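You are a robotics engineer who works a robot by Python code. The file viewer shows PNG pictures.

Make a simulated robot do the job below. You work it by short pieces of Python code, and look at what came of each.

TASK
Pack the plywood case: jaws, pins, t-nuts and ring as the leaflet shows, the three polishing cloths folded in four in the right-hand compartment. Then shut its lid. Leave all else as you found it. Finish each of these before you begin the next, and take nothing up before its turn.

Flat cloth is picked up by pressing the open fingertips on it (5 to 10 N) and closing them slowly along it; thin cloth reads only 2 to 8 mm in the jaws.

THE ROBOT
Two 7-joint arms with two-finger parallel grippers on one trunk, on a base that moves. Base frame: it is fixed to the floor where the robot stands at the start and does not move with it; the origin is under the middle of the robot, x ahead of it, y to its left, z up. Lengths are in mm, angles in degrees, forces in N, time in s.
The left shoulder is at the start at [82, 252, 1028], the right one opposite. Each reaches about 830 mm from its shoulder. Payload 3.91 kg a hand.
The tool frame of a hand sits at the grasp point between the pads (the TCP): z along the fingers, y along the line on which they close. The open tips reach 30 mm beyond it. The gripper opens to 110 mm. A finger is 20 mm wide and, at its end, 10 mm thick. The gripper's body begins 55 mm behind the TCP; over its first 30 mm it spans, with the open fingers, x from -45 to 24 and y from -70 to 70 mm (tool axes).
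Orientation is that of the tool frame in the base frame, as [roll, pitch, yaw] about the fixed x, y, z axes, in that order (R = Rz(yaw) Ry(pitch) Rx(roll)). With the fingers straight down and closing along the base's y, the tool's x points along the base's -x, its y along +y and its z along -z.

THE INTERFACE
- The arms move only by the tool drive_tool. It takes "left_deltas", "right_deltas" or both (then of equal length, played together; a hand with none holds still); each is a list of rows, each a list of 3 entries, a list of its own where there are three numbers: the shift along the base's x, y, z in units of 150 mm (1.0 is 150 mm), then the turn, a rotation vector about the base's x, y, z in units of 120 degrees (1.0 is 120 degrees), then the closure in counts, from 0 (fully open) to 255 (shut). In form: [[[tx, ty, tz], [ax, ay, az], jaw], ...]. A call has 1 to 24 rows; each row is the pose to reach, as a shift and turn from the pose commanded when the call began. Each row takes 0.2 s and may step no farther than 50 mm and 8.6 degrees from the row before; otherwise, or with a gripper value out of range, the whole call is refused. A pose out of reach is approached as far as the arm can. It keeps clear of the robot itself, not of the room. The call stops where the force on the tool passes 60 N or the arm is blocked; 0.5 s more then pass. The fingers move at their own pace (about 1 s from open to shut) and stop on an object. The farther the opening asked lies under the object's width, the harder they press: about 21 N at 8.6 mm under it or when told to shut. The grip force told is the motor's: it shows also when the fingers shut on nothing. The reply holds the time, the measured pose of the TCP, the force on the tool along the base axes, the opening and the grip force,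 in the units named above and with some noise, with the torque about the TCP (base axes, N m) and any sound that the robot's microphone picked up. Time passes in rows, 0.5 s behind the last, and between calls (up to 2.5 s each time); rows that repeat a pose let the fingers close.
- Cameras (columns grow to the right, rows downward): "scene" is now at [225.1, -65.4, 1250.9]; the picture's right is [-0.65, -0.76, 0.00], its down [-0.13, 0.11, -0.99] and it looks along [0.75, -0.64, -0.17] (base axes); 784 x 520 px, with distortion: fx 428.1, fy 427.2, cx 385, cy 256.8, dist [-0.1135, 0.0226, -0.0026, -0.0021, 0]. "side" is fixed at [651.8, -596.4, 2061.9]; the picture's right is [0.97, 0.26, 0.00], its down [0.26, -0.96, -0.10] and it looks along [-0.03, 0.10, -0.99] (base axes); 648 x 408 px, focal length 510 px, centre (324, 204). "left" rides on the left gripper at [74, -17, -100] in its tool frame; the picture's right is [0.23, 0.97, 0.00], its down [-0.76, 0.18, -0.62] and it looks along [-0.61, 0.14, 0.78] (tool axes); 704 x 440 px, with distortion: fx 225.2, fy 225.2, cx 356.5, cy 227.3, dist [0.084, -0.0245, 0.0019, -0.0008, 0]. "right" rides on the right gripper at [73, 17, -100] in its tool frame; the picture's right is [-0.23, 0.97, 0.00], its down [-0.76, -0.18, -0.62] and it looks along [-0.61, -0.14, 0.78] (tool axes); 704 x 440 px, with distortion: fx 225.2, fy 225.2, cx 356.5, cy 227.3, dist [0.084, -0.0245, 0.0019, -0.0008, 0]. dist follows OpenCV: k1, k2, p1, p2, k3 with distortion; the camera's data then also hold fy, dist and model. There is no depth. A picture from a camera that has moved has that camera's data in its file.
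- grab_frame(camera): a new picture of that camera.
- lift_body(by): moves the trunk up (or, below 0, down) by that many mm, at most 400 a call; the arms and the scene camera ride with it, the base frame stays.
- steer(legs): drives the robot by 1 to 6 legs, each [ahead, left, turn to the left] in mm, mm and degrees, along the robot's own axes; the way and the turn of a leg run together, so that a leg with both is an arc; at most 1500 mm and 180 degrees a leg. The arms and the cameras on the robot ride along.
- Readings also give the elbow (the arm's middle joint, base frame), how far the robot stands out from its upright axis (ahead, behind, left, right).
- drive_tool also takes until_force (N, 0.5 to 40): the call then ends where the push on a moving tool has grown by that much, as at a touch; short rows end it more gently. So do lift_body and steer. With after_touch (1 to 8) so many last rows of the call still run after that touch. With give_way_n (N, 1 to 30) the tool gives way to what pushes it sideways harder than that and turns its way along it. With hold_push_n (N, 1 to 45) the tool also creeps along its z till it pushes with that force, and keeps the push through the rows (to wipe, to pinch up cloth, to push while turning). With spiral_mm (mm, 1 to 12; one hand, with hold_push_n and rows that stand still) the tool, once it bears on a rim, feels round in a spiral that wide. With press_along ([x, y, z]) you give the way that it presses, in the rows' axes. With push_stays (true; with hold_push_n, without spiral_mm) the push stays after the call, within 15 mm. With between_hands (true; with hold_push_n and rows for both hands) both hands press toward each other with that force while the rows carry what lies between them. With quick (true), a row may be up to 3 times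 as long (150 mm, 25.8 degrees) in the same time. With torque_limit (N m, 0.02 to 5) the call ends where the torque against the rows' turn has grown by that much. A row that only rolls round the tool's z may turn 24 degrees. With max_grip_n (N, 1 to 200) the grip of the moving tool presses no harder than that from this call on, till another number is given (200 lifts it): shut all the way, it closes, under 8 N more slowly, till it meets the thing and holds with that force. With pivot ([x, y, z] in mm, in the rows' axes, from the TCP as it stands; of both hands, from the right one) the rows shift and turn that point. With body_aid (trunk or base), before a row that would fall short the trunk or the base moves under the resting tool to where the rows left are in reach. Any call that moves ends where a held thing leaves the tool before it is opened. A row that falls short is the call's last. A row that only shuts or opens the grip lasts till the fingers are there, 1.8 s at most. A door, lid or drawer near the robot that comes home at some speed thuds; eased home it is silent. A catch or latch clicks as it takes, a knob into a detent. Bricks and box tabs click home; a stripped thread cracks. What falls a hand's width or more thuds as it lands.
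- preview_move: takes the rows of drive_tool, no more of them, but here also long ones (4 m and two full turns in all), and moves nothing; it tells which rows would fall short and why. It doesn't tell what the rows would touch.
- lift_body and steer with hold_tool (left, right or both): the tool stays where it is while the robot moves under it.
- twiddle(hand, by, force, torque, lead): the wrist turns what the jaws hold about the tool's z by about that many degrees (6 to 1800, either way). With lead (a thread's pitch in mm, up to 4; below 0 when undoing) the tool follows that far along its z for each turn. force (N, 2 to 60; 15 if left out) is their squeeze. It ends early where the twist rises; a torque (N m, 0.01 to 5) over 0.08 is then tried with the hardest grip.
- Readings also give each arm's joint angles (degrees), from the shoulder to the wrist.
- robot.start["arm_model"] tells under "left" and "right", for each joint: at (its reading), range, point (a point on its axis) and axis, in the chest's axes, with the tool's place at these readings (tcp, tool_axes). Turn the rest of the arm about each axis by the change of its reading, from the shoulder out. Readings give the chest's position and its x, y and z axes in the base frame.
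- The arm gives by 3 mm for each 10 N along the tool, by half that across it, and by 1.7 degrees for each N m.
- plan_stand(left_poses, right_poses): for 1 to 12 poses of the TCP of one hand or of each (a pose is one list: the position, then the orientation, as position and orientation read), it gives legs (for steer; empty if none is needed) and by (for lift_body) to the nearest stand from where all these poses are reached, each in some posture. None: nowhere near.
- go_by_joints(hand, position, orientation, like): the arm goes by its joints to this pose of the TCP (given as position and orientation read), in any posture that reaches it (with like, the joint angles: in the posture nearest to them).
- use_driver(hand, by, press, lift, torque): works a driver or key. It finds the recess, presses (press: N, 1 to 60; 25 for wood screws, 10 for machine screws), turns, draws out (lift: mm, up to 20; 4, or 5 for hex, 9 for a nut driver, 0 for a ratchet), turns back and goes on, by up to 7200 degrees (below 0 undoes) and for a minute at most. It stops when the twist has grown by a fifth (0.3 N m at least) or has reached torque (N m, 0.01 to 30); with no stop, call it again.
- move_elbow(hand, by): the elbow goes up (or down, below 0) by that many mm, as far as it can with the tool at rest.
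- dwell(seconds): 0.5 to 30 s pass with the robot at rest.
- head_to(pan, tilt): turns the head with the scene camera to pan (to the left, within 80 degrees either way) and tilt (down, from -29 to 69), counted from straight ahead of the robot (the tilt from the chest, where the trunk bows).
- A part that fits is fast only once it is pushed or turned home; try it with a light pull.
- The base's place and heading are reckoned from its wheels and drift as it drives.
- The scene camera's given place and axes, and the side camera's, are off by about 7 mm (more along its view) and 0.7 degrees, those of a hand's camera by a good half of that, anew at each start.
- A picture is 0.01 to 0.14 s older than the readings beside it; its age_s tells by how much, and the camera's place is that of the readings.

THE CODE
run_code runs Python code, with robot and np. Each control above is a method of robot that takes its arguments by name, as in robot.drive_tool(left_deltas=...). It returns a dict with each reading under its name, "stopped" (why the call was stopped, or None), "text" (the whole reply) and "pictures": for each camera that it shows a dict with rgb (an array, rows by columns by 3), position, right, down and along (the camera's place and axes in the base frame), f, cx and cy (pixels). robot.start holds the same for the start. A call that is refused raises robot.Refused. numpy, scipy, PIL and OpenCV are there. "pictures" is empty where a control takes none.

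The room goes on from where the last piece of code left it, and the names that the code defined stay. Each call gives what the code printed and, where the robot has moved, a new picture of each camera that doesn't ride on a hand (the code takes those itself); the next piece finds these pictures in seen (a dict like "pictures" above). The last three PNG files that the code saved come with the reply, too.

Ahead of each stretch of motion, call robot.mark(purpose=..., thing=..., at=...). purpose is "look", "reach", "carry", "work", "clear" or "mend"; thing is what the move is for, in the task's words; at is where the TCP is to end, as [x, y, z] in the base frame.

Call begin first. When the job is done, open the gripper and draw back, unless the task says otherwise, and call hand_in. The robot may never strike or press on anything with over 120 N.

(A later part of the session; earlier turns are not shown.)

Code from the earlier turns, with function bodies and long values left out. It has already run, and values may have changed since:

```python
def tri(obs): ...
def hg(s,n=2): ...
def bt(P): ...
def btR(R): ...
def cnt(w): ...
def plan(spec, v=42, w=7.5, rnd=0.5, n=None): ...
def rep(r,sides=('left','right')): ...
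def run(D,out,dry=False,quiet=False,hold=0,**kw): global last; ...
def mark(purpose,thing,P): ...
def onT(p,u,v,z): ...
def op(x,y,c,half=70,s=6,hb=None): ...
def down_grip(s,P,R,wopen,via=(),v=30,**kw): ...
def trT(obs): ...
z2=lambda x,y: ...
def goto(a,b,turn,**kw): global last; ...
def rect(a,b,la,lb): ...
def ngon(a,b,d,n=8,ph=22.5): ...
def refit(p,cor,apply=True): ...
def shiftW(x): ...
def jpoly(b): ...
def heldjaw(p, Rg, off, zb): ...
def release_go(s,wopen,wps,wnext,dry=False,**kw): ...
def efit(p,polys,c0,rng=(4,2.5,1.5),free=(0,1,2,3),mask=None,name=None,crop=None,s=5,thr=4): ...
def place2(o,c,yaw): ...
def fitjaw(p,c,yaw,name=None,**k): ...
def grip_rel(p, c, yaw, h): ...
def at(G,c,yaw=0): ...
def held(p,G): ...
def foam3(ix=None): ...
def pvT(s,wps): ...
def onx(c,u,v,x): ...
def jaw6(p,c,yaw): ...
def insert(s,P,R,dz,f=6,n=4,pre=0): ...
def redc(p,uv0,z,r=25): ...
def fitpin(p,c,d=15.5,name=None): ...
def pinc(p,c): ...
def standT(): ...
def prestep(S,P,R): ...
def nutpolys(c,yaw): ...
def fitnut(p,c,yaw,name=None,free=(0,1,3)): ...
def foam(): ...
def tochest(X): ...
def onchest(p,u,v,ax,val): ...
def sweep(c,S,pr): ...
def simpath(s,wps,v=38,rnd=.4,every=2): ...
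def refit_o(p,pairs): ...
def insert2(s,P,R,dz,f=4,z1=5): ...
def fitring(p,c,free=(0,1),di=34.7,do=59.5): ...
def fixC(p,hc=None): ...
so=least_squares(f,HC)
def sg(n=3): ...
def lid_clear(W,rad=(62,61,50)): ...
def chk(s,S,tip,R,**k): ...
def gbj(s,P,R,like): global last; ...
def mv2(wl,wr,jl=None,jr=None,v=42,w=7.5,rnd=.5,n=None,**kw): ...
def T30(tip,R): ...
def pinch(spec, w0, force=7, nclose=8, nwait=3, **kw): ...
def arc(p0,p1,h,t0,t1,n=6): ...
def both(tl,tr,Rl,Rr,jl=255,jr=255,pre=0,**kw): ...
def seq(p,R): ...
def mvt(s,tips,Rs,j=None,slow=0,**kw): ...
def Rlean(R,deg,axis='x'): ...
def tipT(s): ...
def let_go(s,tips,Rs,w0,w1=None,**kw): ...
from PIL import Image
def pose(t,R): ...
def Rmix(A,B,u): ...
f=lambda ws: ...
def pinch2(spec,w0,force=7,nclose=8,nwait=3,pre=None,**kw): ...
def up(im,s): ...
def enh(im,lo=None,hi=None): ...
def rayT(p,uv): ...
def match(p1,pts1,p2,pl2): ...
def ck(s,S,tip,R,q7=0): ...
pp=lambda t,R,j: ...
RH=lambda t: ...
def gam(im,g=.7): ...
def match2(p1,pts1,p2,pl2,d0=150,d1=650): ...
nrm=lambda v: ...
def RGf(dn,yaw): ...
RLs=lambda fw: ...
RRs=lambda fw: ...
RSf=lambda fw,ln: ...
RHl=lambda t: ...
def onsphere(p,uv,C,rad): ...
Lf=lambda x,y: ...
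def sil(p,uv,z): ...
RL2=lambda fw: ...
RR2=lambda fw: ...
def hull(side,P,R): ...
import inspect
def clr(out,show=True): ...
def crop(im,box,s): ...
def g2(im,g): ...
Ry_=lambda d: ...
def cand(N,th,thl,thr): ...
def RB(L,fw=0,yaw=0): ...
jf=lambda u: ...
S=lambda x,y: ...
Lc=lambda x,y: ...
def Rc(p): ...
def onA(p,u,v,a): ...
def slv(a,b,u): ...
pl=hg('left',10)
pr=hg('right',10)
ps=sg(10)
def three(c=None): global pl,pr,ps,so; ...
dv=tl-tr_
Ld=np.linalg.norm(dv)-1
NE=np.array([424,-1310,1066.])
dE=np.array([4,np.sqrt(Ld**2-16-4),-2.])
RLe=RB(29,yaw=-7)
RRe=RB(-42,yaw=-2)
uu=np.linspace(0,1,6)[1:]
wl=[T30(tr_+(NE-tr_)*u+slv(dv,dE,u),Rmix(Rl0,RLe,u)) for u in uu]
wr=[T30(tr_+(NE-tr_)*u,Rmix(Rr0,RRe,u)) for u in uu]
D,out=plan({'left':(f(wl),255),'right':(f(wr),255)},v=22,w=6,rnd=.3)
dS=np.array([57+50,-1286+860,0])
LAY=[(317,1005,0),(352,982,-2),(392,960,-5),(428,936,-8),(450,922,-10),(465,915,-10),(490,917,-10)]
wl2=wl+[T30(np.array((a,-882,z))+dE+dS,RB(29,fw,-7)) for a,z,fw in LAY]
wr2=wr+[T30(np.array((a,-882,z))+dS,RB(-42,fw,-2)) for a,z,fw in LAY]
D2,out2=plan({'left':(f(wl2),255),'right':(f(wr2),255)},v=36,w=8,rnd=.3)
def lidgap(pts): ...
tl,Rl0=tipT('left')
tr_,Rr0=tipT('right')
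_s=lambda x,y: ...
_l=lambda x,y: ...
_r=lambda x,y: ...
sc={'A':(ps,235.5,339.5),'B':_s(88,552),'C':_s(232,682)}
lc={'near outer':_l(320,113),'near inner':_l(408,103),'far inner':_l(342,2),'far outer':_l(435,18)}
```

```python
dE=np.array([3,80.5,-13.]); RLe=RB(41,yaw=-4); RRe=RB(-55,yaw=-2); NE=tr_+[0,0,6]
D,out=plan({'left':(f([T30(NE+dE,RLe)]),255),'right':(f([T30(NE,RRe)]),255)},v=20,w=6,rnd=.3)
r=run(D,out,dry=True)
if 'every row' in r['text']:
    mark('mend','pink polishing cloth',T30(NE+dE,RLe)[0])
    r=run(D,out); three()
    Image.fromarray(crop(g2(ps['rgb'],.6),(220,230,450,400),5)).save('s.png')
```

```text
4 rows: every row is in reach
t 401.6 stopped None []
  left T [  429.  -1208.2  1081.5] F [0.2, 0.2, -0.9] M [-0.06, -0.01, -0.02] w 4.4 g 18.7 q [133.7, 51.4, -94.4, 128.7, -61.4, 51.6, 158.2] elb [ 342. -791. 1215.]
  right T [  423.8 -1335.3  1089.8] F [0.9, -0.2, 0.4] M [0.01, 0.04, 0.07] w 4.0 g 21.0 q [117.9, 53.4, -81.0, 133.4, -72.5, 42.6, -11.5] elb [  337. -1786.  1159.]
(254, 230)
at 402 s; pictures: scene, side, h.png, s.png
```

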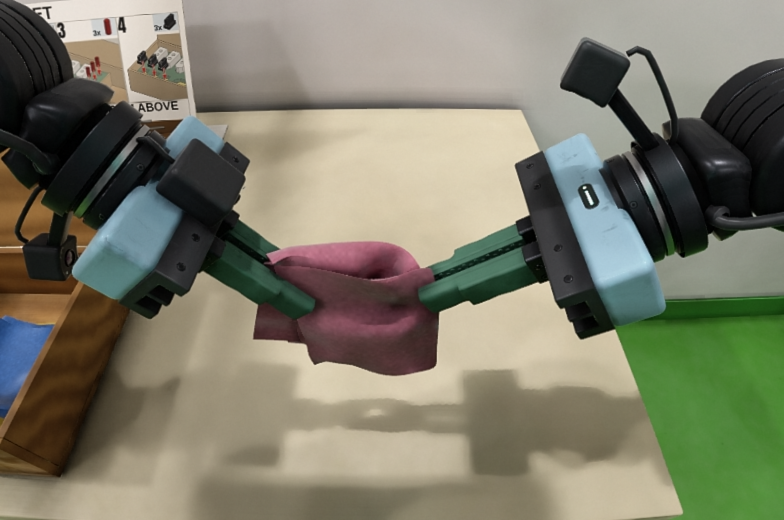

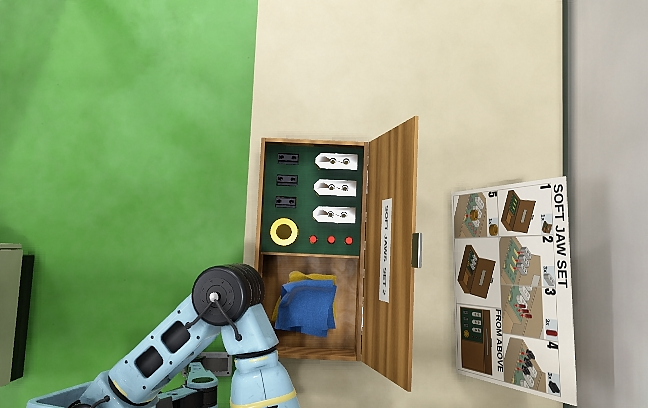

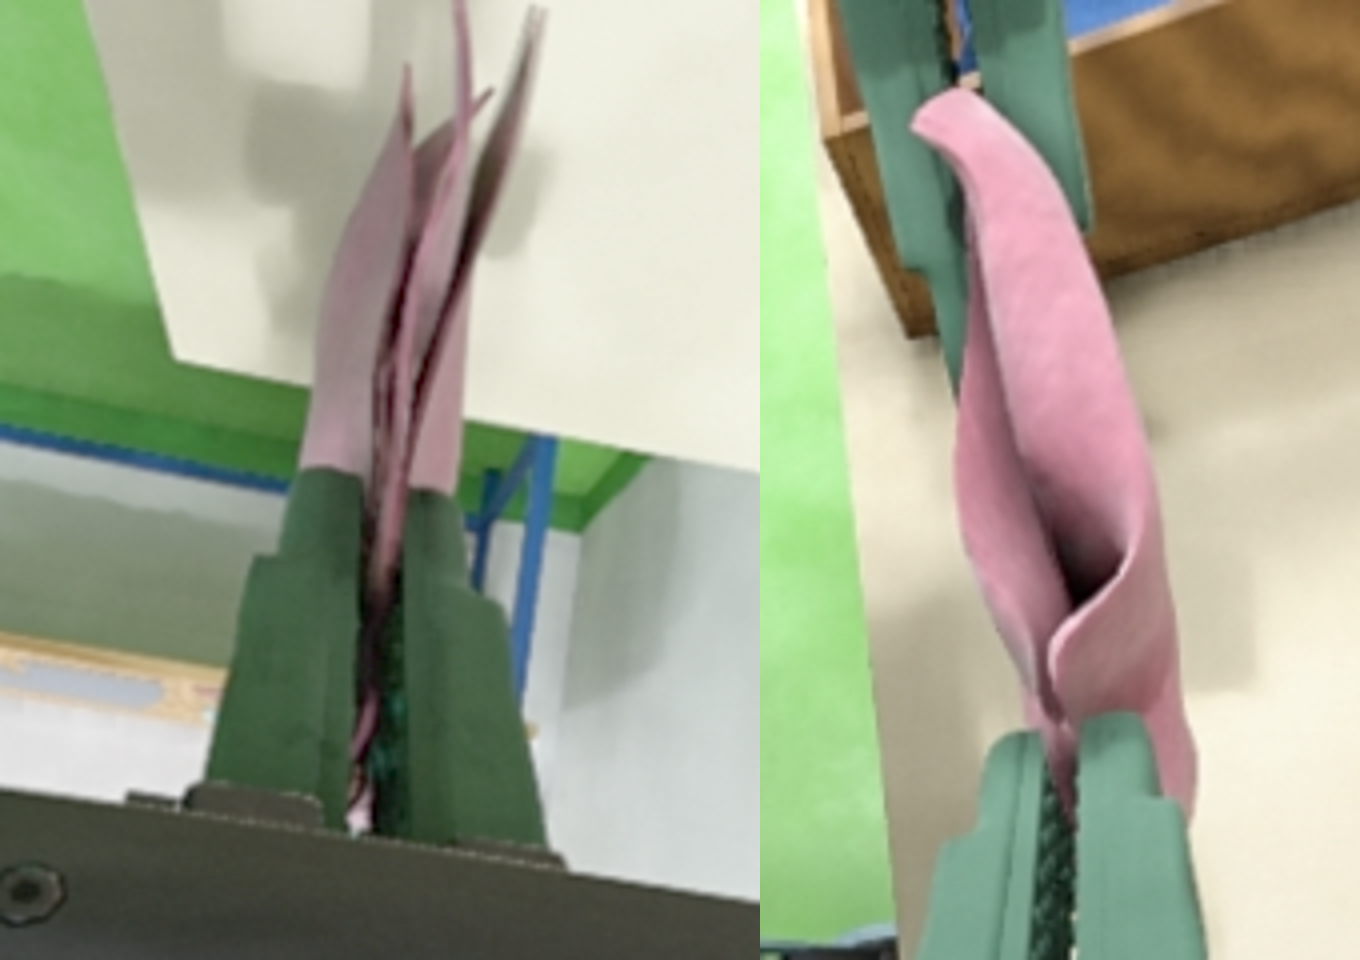

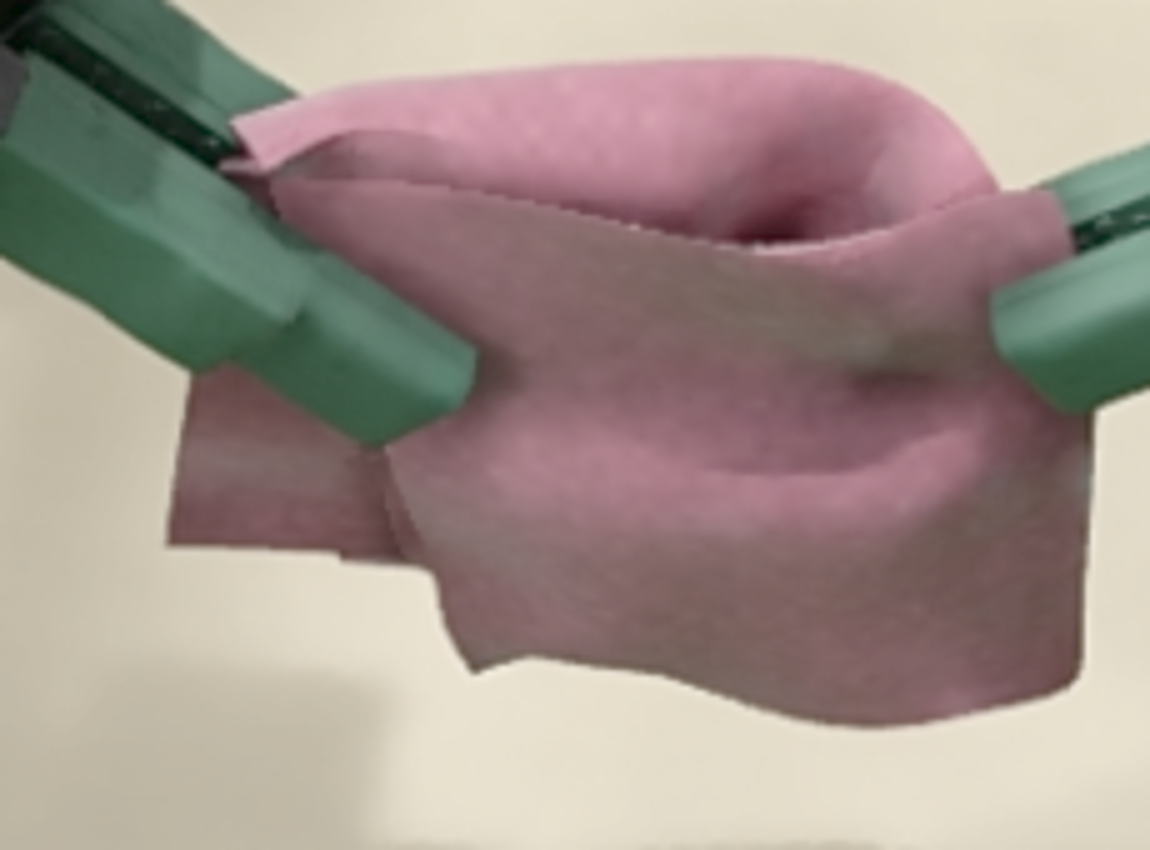

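```python
tl,Rl0=tipT('left'); tr_,Rr0=tipT('right')
pl=hg('left',8)
Image.fromarray(crop(g2(pl['rgb'],.6),(320,35,420,185),7)).save('h.png')
_s=lambda x,y:(ps,220+x/5,230+y/5); _l=lambda x,y:(pl,260+x/4,60+y/4)
sc={'A':_s(167,545),'B':_s(340,560),'C':_s(475,672)}
lc={'near outer':_l(408,63),'near inner':_l(492,90),'far inner':_l(457,-25),'far outer':_l(540,8)}
for k,v in sc.items():
    for k2,v2 in lc.items():
        P,e=tri([v,v2]); 
        if e.max()<4: print(k,k2,(bt(P)-tr_).round(0),e)
```

```text
A near outer [ -2. 128. -53.] [0.6 0.6]
A far inner [  2. 131. -62.] [0. 0.]
B near outer [  1. 106. -71.] [3.7 3.7]
B near inner [  9. 106. -75.] [1.8 1.8]
B far outer [ 15. 109. -86.] [1. 1.]
C near outer [ -3.  85. -95.] [0.3 0.3]
C far inner [   4.   88. -109.] [0.7 0.7]
at 402 s; pictures: h.png
```

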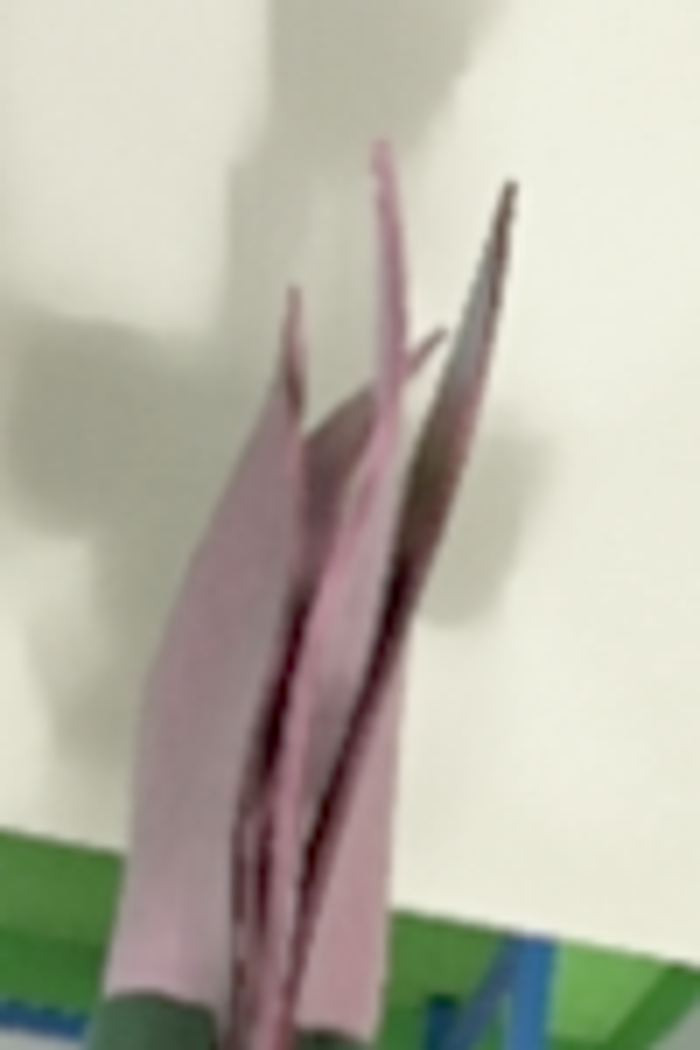

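```python
mark('carry','pink polishing cloth',(317,-840,1090))
r=goto(-50,-856,0)
rep(r,('left','right'))
print(standT(),tipT('left')[0],tipT('right')[0])
ps=sg(6); pl=hg('left',6); pr=hg('right',6)
Image.fromarray(np.vstack([pl['rgb'],pr['rgb']])).save('h.png')
```

```text
leg [-109.  430.] 0.4 stand [ -52. -858.    4.] 0.2 None [430.0, 290.0, 560.0, 570.0] [200.6, -832.3, 1152.4]
t 405.9 stopped None []
  left T [ 320.6 -781.9 1081.2] F [0.1, 0.3, -0.9] M [-0.08, -0.01, -0.02] w 4.4 g 18.5 q [133.7, 51.3, -94.5, 128.6, -61.5, 51.6, 158.2] elb [ 232. -365. 1215.]
  right T [ 316.5 -908.4 1089.8] F [0.6, -0.4, 0.1] M [0.06, 0.02, 0.04] w 4.0 g 20.7 q [117.9, 53.4, -81.0, 133.4, -72.6, 42.6, -11.5] elb [  234. -1360.  1159.]
(-52.42351958477635, -858.0455531535722, 0.16977283495075035) [ 319.3963696  -802.80706569 1059.10750098] [ 316.71594637 -883.71014092 1072.51163262]
at 406 s; pictures: scene, side, h.png
```

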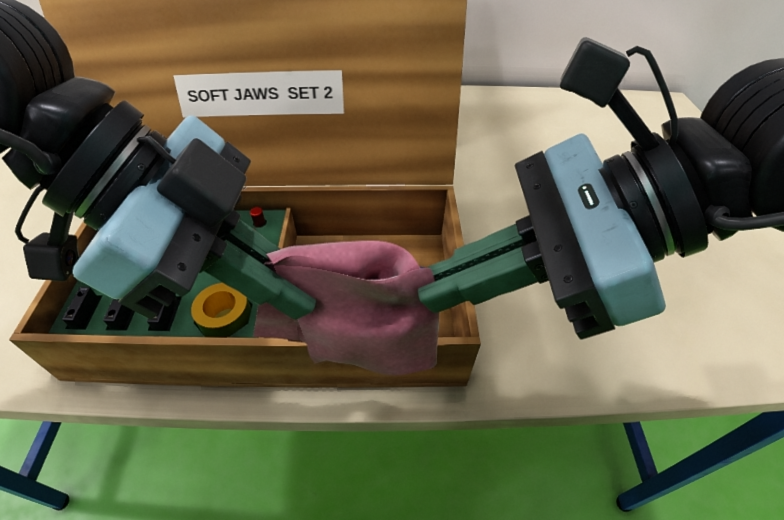

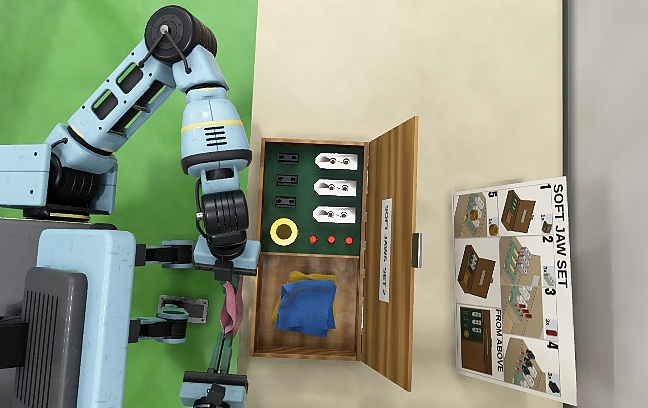

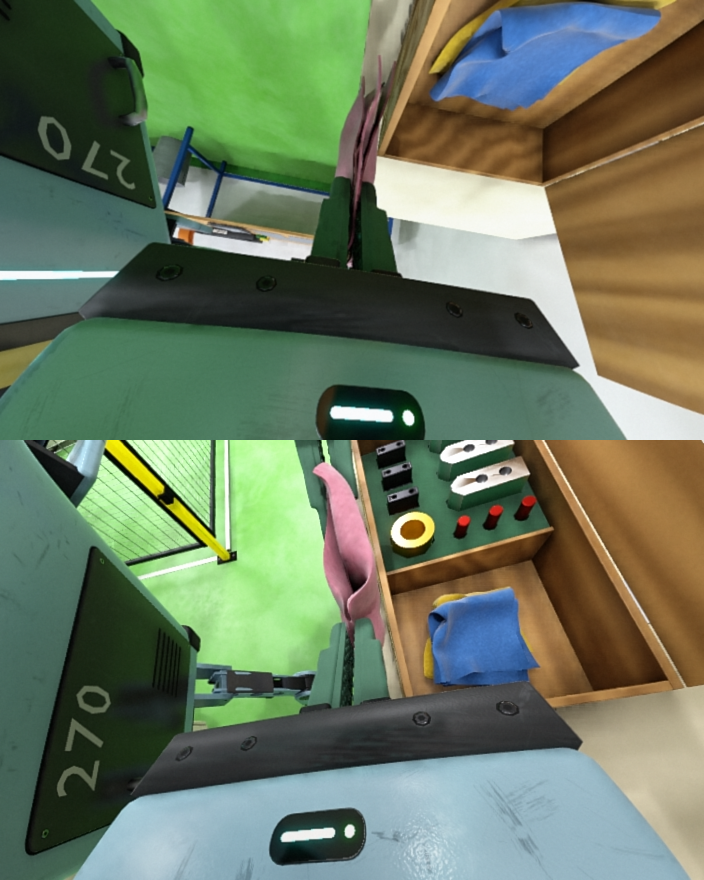

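```python
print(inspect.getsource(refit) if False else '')
for nm,p,pts in [('scene',ps,[(11,338),(480,344),(454,186)]),('left',pl,[(378,155),(545,186)]),('right',pr,[(675,246),(404,258)])]:
    print(nm,[onT(p,u,v,945).round(0) for u,v in pts])
Image.fromarray(crop(g2(ps['rgb'],.7),(400,160,520,400),4)).save('s.png')
Image.fromarray(crop(g2(ps['rgb'],.7),(0,300,120,400),6)).save('h.png')
```

```text
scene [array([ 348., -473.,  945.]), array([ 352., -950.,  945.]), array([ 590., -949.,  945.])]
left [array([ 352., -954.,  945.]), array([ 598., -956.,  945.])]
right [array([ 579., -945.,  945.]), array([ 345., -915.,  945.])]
at 406 s; pictures: s.png, h.png
```

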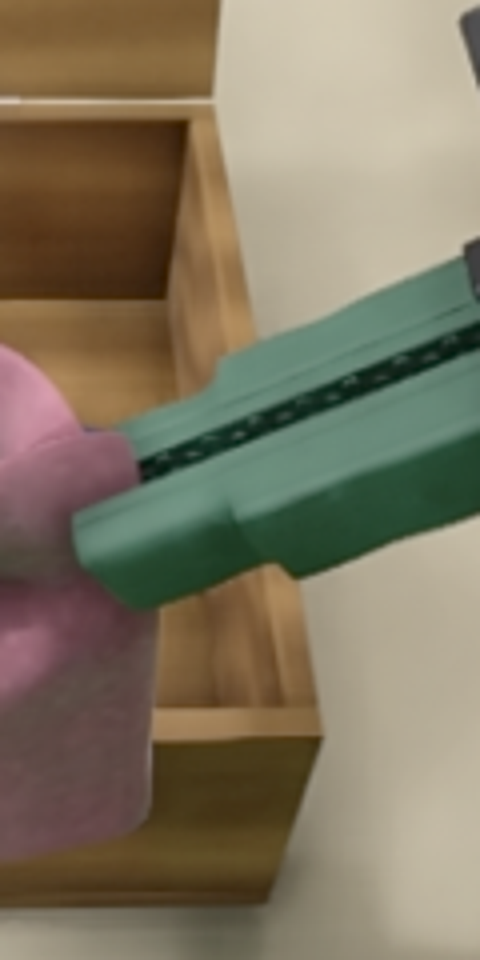

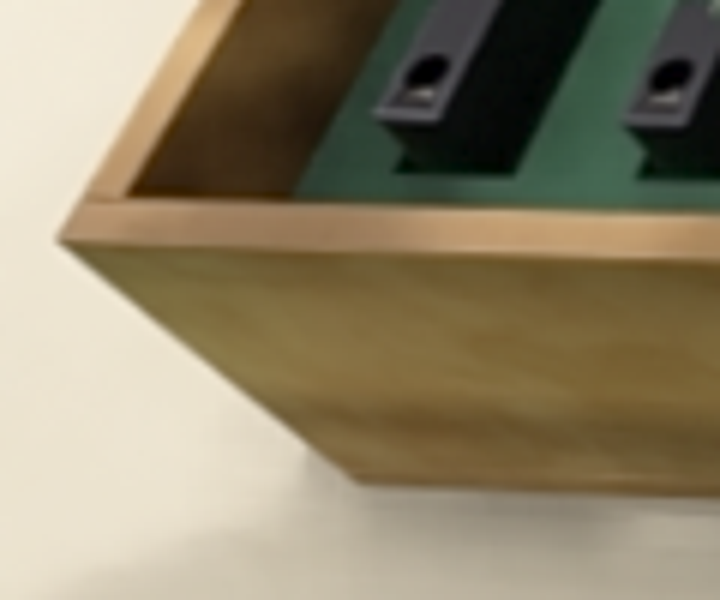

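```python
tl,Rl0=tipT('left'); tr_,Rr0=tipT('right'); dE=tl-tr_; print(dE)
LAY=[(317,1022,0,0),(330,996,0,0),(362,983,-1,.2),(397,968,-2,.4),(430,952,-4,.7),(455,942,-5,1),(476,938,-5,1)]
wl=[T30(np.array((a,-882,z))+dE+[0,0,1.5*k],RB(41-2*k,fw,-4)) for a,z,fw,k in LAY]
wr=[T30(np.array((a,-882,z)),RB(-55,fw,-2)) for a,z,fw,k in LAY]
for (P,R),(P2,R2) in zip(wl,wr):
    hl=hull('left',P,R); hr=hull('right',P2,R2); m=(hr[:,1]>-956)
    print((P+30*R[:,2]).round(0),'lid',lidgap(hl),lidgap(hr),'lowest',hl[hl[:,2].argmin()].round(0),hr[hr[:,2].argmin()].round(0),hr[m][hr[m][:,2].argmin()].round(0))
D,out=plan({'left':(f(wl),255),'right':(f(wr),255)},v=20,w=6,rnd=.5)
r=run(D,out,dry=True); simpath('left',wl,every=3); simpath('right',wr,every=3)
```

```text
[  2.45568439  80.72546753 -13.45154234]
[ 319. -801. 1009.] lid 211 223 lowest [ 295. -655. 1031.] [ 292. -978. 1032.] [ 244. -954. 1064.]
[ 332. -801.  983.] lid 192 203 lowest [ 308. -655. 1005.] [ 305. -978. 1006.] [ 257. -954. 1038.]
[ 364. -801.  970.] lid 156 168 lowest [ 376. -657.  994.] [ 381. -979.  993.] [ 346. -956. 1025.]
[ 399. -801.  955.] lid 118 129 lowest [ 411. -658.  980.] [ 416. -979.  977.] [ 382. -956. 1011.]
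[ 432. -801.  940.] lid 80 91 lowest [ 445. -658.  966.] [ 449. -979.  961.] [ 416. -956.  995.]
[ 457. -801.  930.] lid 52 63 lowest [ 471. -658.  958.] [ 474. -979.  950.] [ 442. -956.  985.]
[ 478. -801.  926.] lid 31 42 lowest [ 492. -658.  954.] [ 495. -979.  946.] [ 463. -956.  981.]
15 rows: every row is in reach
0 [ 321. -784. 1075.] 0 [133.  51. -95. 129. -63.  51. 159.] elb [ 233. -366. 1213.] cam [ 311. -662. 1102.] [367, 283, 257]
3 [ 354. -782.  998.] 0 [122.  49. -97. 123. -70.  48. 152.] elb [ 249. -373. 1166.] cam [ 346. -660. 1026.] [339, 235, 203]
6 [ 454. -782.  956.] 0 [114.  39. -94.  97. -63.  57. 135.] elb [ 287. -420. 1133.] cam [ 448. -661.  989.] [284, 134, 92]
8 [ 482. -783.  949.] 0 [112.  36. -92.  89. -61.  60. 131.] elb [ 297. -436. 1124.] cam [ 476. -661.  982.] [270, 108, 63]
0 [ 316. -909. 1083.] 0 [114.  53. -78. 134. -75.  44. -11.] elb [  234. -1359.  1145.] cam [ 332. -949. 1201.] [505, 330, 265]
3 [ 349. -907. 1005.] 0 [ 99.  51. -77. 127. -82.  43. -19.] elb [  236. -1350.  1087.] cam [ 366. -947. 1123.] [488, 289, 213]
6 [ 449. -907.  963.] 0 [ 94.  41. -73. 102. -71.  51. -39.] elb [  264. -1306.  1052.] cam [ 474. -948. 1079.] [432, 203, 103]
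8 [ 477. -907.  955.] 0 [ 93.  38. -71.  94. -69.  54. -44.] elb [  273. -1290.  1045.] cam [ 503. -948. 1071.] [413, 182, 74]
at 406 s; pictures: scene, side
```

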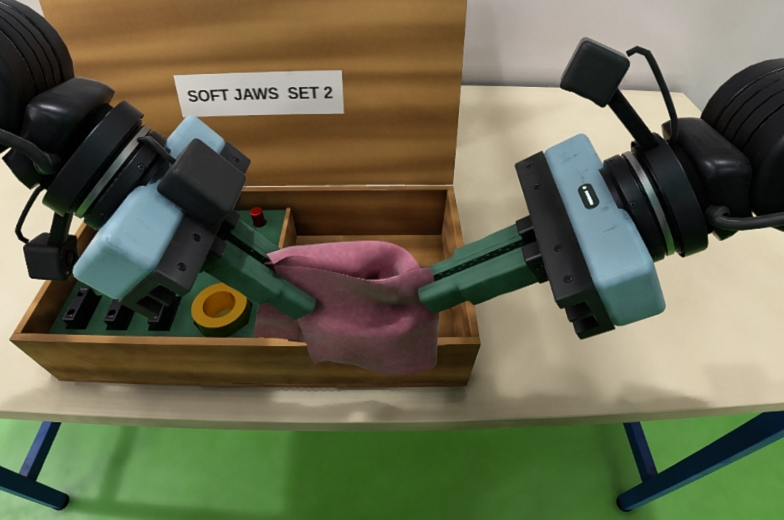

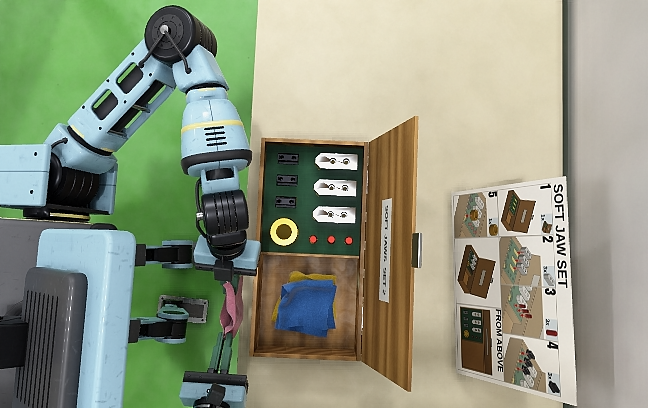

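```python
mark('carry','pink polishing cloth',(478,-845,952))
r=run(D,out)
ps=sg(6); pl=hg('left',6); pr=hg('right',6)
Image.fromarray(np.vstack([pl['rgb'],pr['rgb']])).save('h.png')
Image.fromarray(crop(g2(ps['rgb'],.7),(260,170,490,360),5)).save('s.png')
```

```text
t 409.8 stopped None []
  left T [ 481.7 -781.4  948.9] F [0.0, 0.0, -0.8] M [-0.07, -0.02, 0.01] w 4.4 g 18.4 q [115.0, 35.7, -97.4, 89.1, -57.7, 57.5, 129.1] elb [ 297. -437. 1139.]
  right T [ 477.1 -907.3  954.8] F [0.5, -0.2, 0.2] M [0.02, 0.0, 0.03] w 4.0 g 20.5 q [99.5, 38.8, -80.9, 94.2, -62.2, 48.7, -47.1] elb [  279. -1296.  1073.]
at 410 s; pictures: scene, side, h.png, s.png
```

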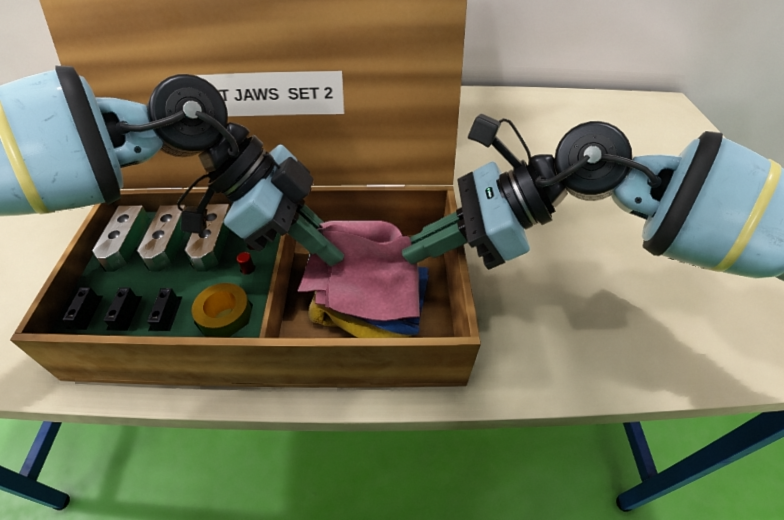

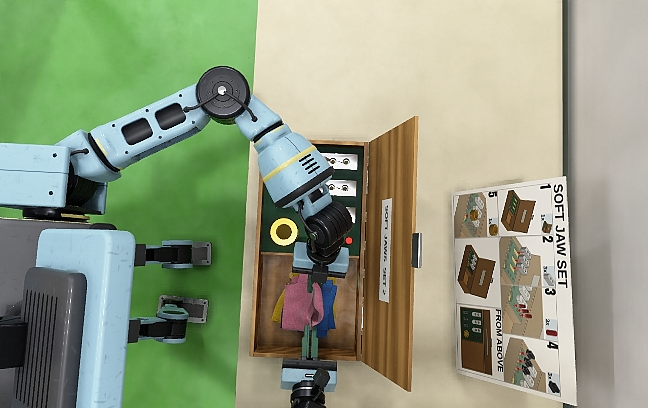

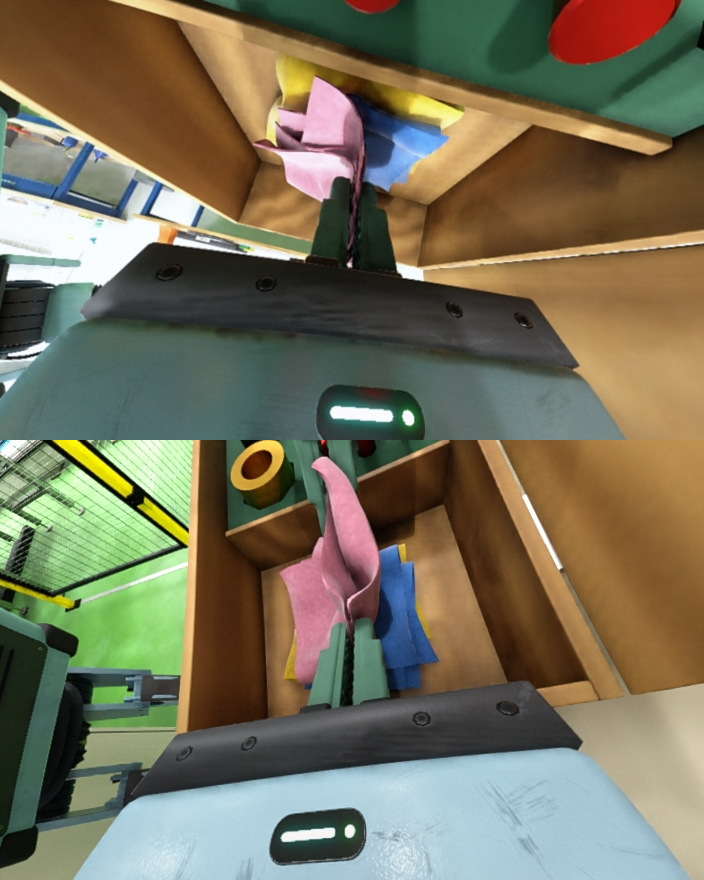

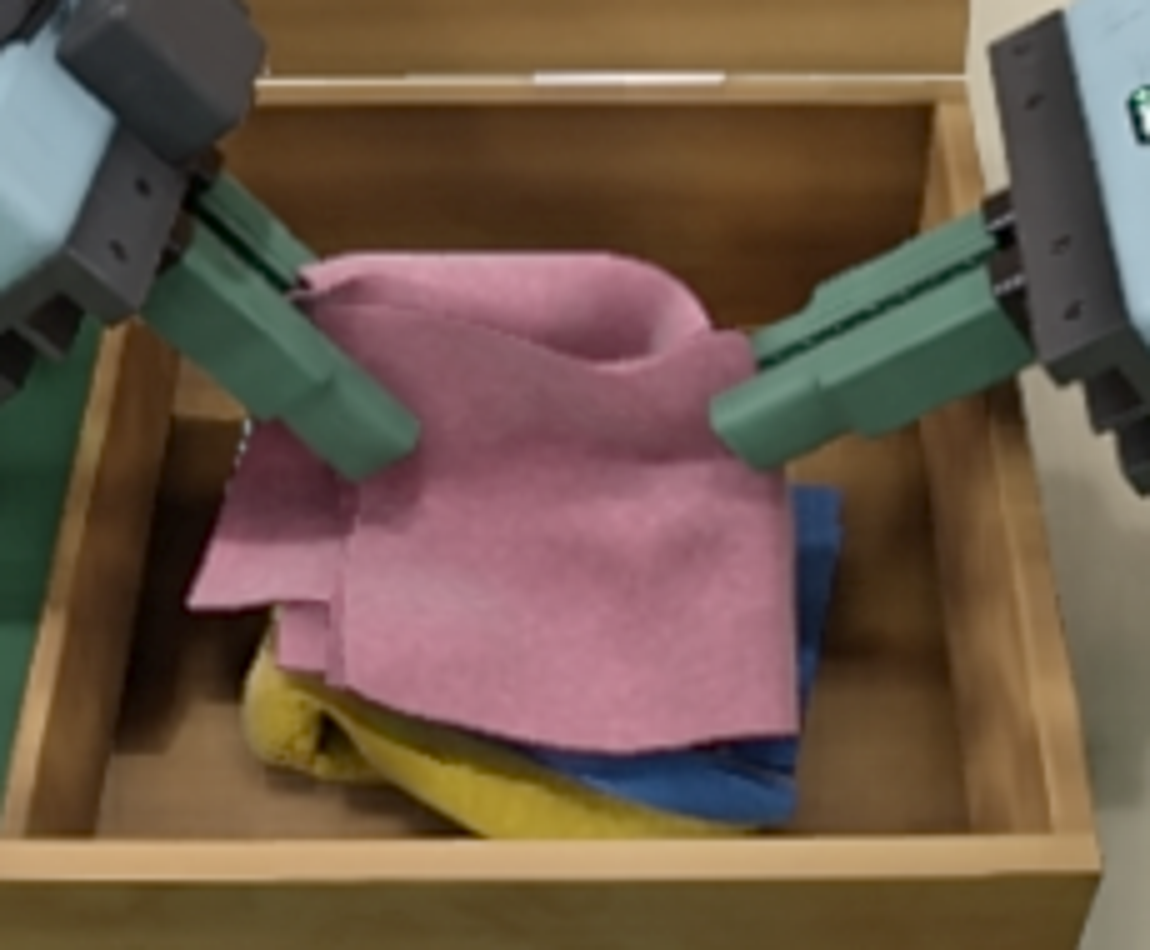

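```python
tl,Rl0=tipT('left'); tr_,Rr0=tipT('right')
RL1=RB(39,5,-2); RR1=RB(-55,5,0)
t1=tl+[27,0,0]; t2=tr_+[27,0,-1]
wl=[T30(t1,RL1),T30(t1-40*RL1[:,2]+[2,0,6],RL1),T30(t1+[-25,75,105],RB(39,5,-2))]
wr=[T30(t2,RR1),T30(t2-40*RR1[:,2]+[2,0,8],RR1),T30(t2+[-25,-85,95],RB(-55,5,0))]
for (P,R),(P2,R2) in zip(wl,wr):
    hl=hull('left',P,R); hr=hull('right',P2,R2); m=(hr[:,1]>-956)
    print((P+30*R[:,2]).round(0),'lid',lidgap(hl),lidgap(hr),'lowest',hl[hl[:,2].argmin()].round(0),hr[hr[:,2].argmin()].round(0))
D,out=plan({'left':(f(wl),cnt(34)),'right':(f(wr),cnt(34))},v=22,w=5,rnd=.3)
for s in out: out[s]=[(D[s][0],D[s][1],cnt(34))]+out[s]
for (Pl,Rl,jl),(Pr,Rr,jr) in zip(out['left'],out['right']):
    a=(bt(Pl)+30*btR(Rl)[:,2]);b=(bt(Pr)+30*btR(Rr)[:,2]);print(a.round(0),b.round(0),lidgap(hull('left',bt(Pl),btR(Rl))),lidgap(hull('right',bt(Pr),btR(Rr))))
r=run(D,out,dry=True)
```

```text
[ 505. -801.  926.] lid 19 23 lowest [ 473. -657.  951.] [ 480. -979.  945.]
[ 506. -776.  963.] lid 29 100 lowest [ 473. -631.  988.] [  480. -1012.   976.]
[ 480. -726. 1031.] lid 72 None lowest [ 448. -582. 1056.] [  455. -1064.  1040.]
[ 478. -801.  926.] [ 476. -882.  938.] 31 42
[ 481. -801.  926.] [ 479. -882.  937.] 30 40
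[ 489. -801.  926.] [ 486. -882.  937.] 26 35
[ 501. -801.  927.] [ 499. -883.  937.] 21 27
[ 505. -794.  937.] [ 503. -892.  946.] 22 31
[ 506. -782.  954.] [ 503. -907.  960.] 27 90
[ 503. -771.  971.] [ 500. -921.  974.] 34 104
[ 497. -759.  987.] [ 495. -933.  989.] 44 None
[ 491. -747. 1003.] [ 489. -945. 1004.] 54 None
[ 485. -736. 1019.] [ 483. -957. 1019.] 64 None
[ 482. -729. 1028.] [ 479. -965. 1028.] 70 None
[ 480. -726. 1031.] [ 478. -967. 1032.] 72 None
12 rows: every row is in reach
at 410 s; pictures: scene, side
```

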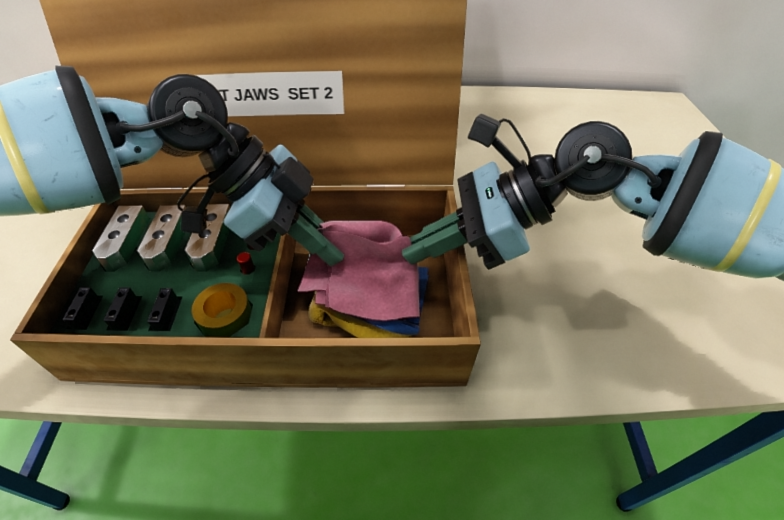

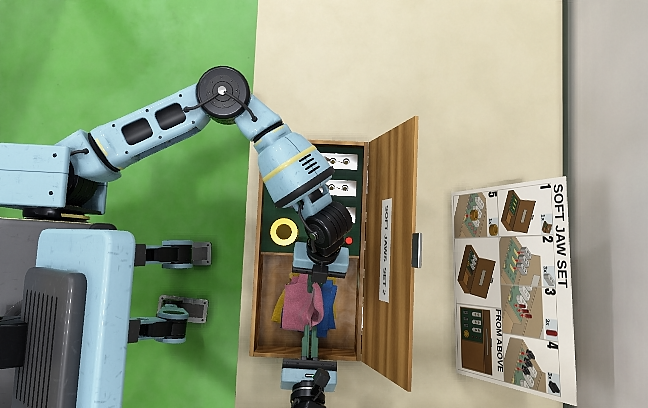

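```python
D,out=plan({'left':(f(wl[:1]),cnt(36)),'right':(f(wr[:1]),cnt(36))},v=13,w=5,rnd=.3)
for s in out: out[s]=[(D[s][0],D[s][1],cnt(36))]+out[s]
mark('clear','pink polishing cloth',wl[0][0])
r=run(D,out)
ps=sg(6); pl=hg('left',6); pr=hg('right',6)
Image.fromarray(np.vstack([pl['rgb'],pr['rgb']])).save('h.png')
Image.fromarray(crop(g2(ps['rgb'],.7),(260,170,490,360),5)).save('s.png')
```

```text
t 411.3 stopped None []
  left T [ 504.3 -781.2  949.2] F [0.2, 0.4, -0.7] M [-0.1, 0.01, -0.01] w 35.4 g 0.1 q [115.8, 36.7, -98.0, 91.0, -64.5, 50.0, 129.4] elb [ 294. -432. 1141.]
  right T [ 501.8 -907.2  953.7] F [0.5, -0.1, 0.5] M [-0.01, 0.02, 0.05] w 36.1 g 0.1 q [100.0, 37.5, -80.9, 91.4, -64.1, 46.3, -55.7] elb [  284. -1290.  1073.]
at 411 s; pictures: scene, side, h.png, s.png
```

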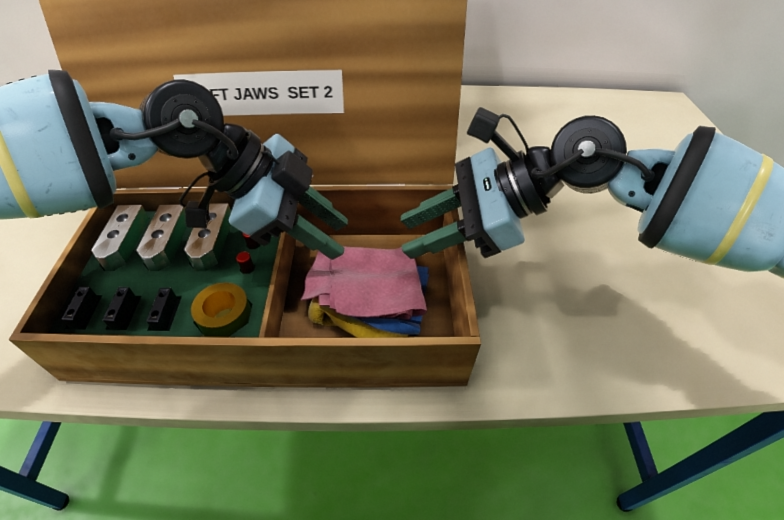

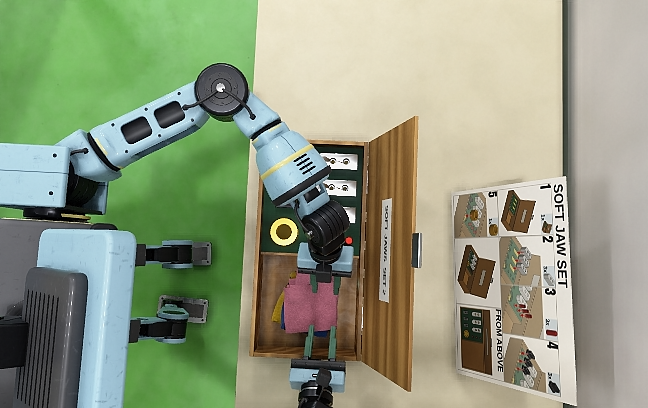

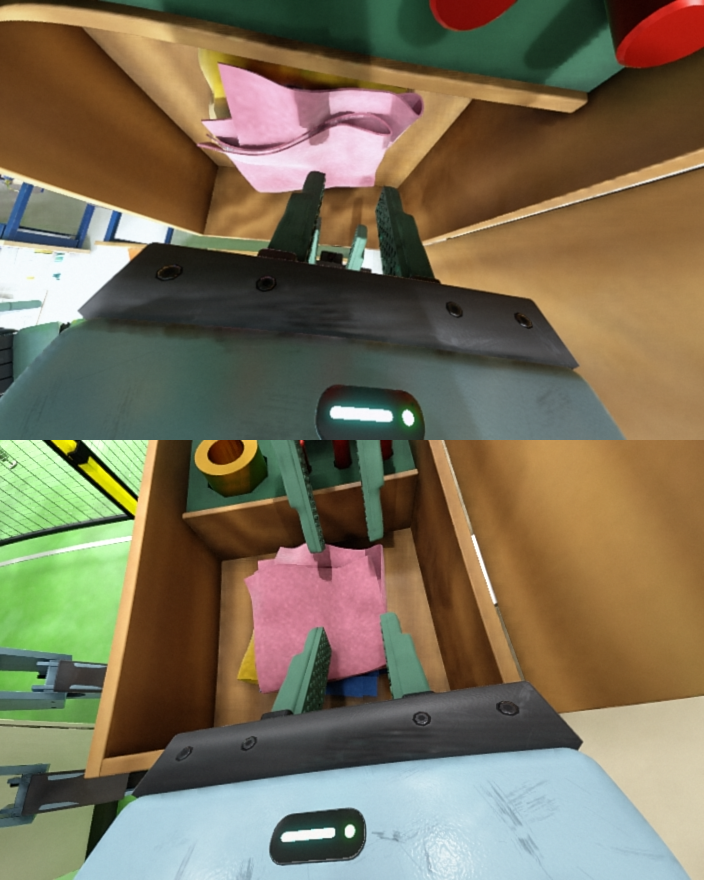

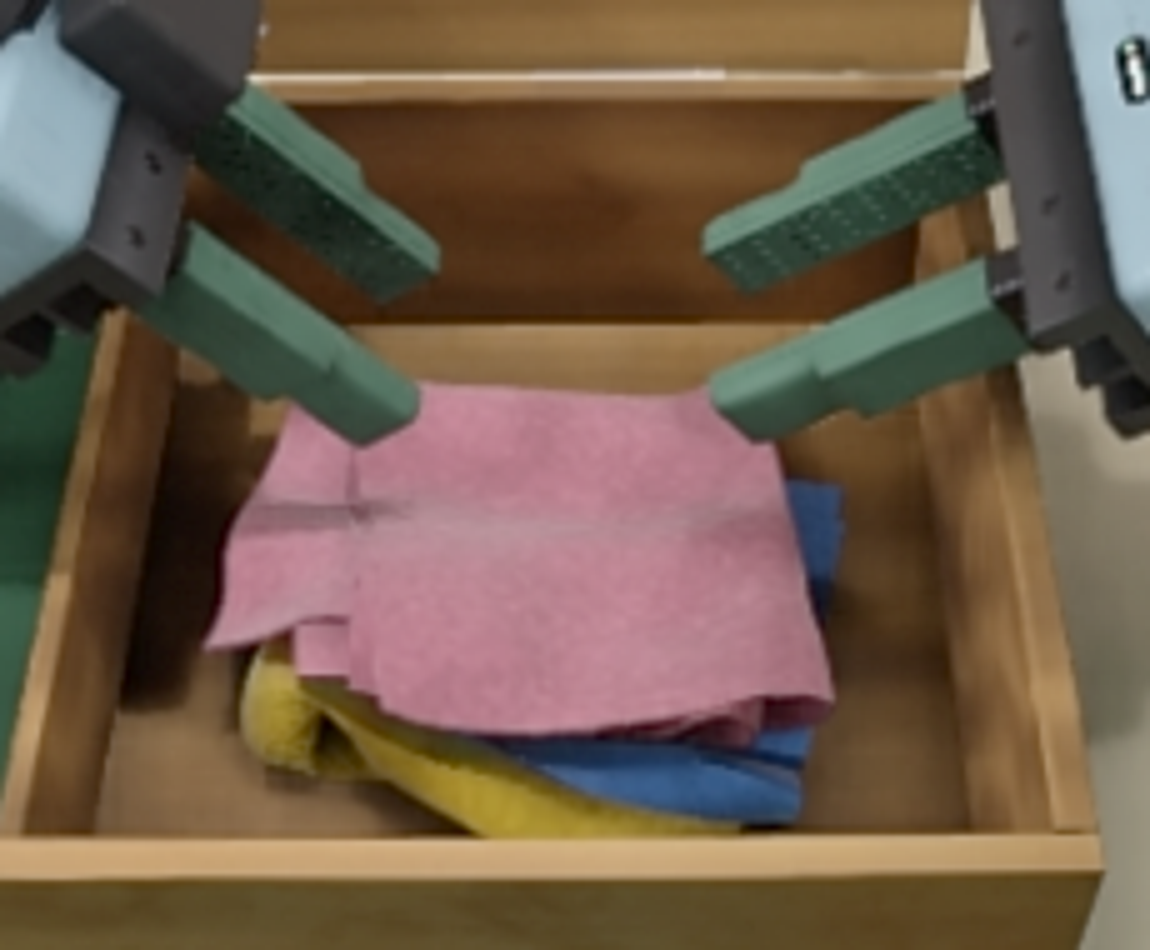

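```python
pl=hg('left',10); pr=hg('right',10); ps=sg(10)
Image.fromarray(crop(g2(pl['rgb'],.8),(185,40,435,205),5)).save('h.png')
Image.fromarray(crop(g2(pr['rgb'],.8),(230,90,400,270),6)).save('s.png')
_s=lambda x,y:(ps,260+x/5,170+y/5)
for k,v in {'L3':[_s(205,648),(pl,218,63),(pr,281,106)],'L4':[_s(297,675),(pl,202,121),(pr,258,121)],'L1':[_s(380,697),(pl,198,146),(pr,245,137)],'spine end':[_s(832,700),(pr,260,250)]}.items():
    P,e=tri(v); print(k,bt(P).round(0),e)
```

```text
L3 [ 441. -757.  894.] [1.6 1.  1.4]
L4 [ 424. -782.  906.] [1.2 1.3 1.5]
L1 [ 414. -802.  911.] [1.9 1.7 1.5]
spine end [ 421. -903.  903.] [1.4 1.4]
at 411 s; pictures: h.png, s.png
```

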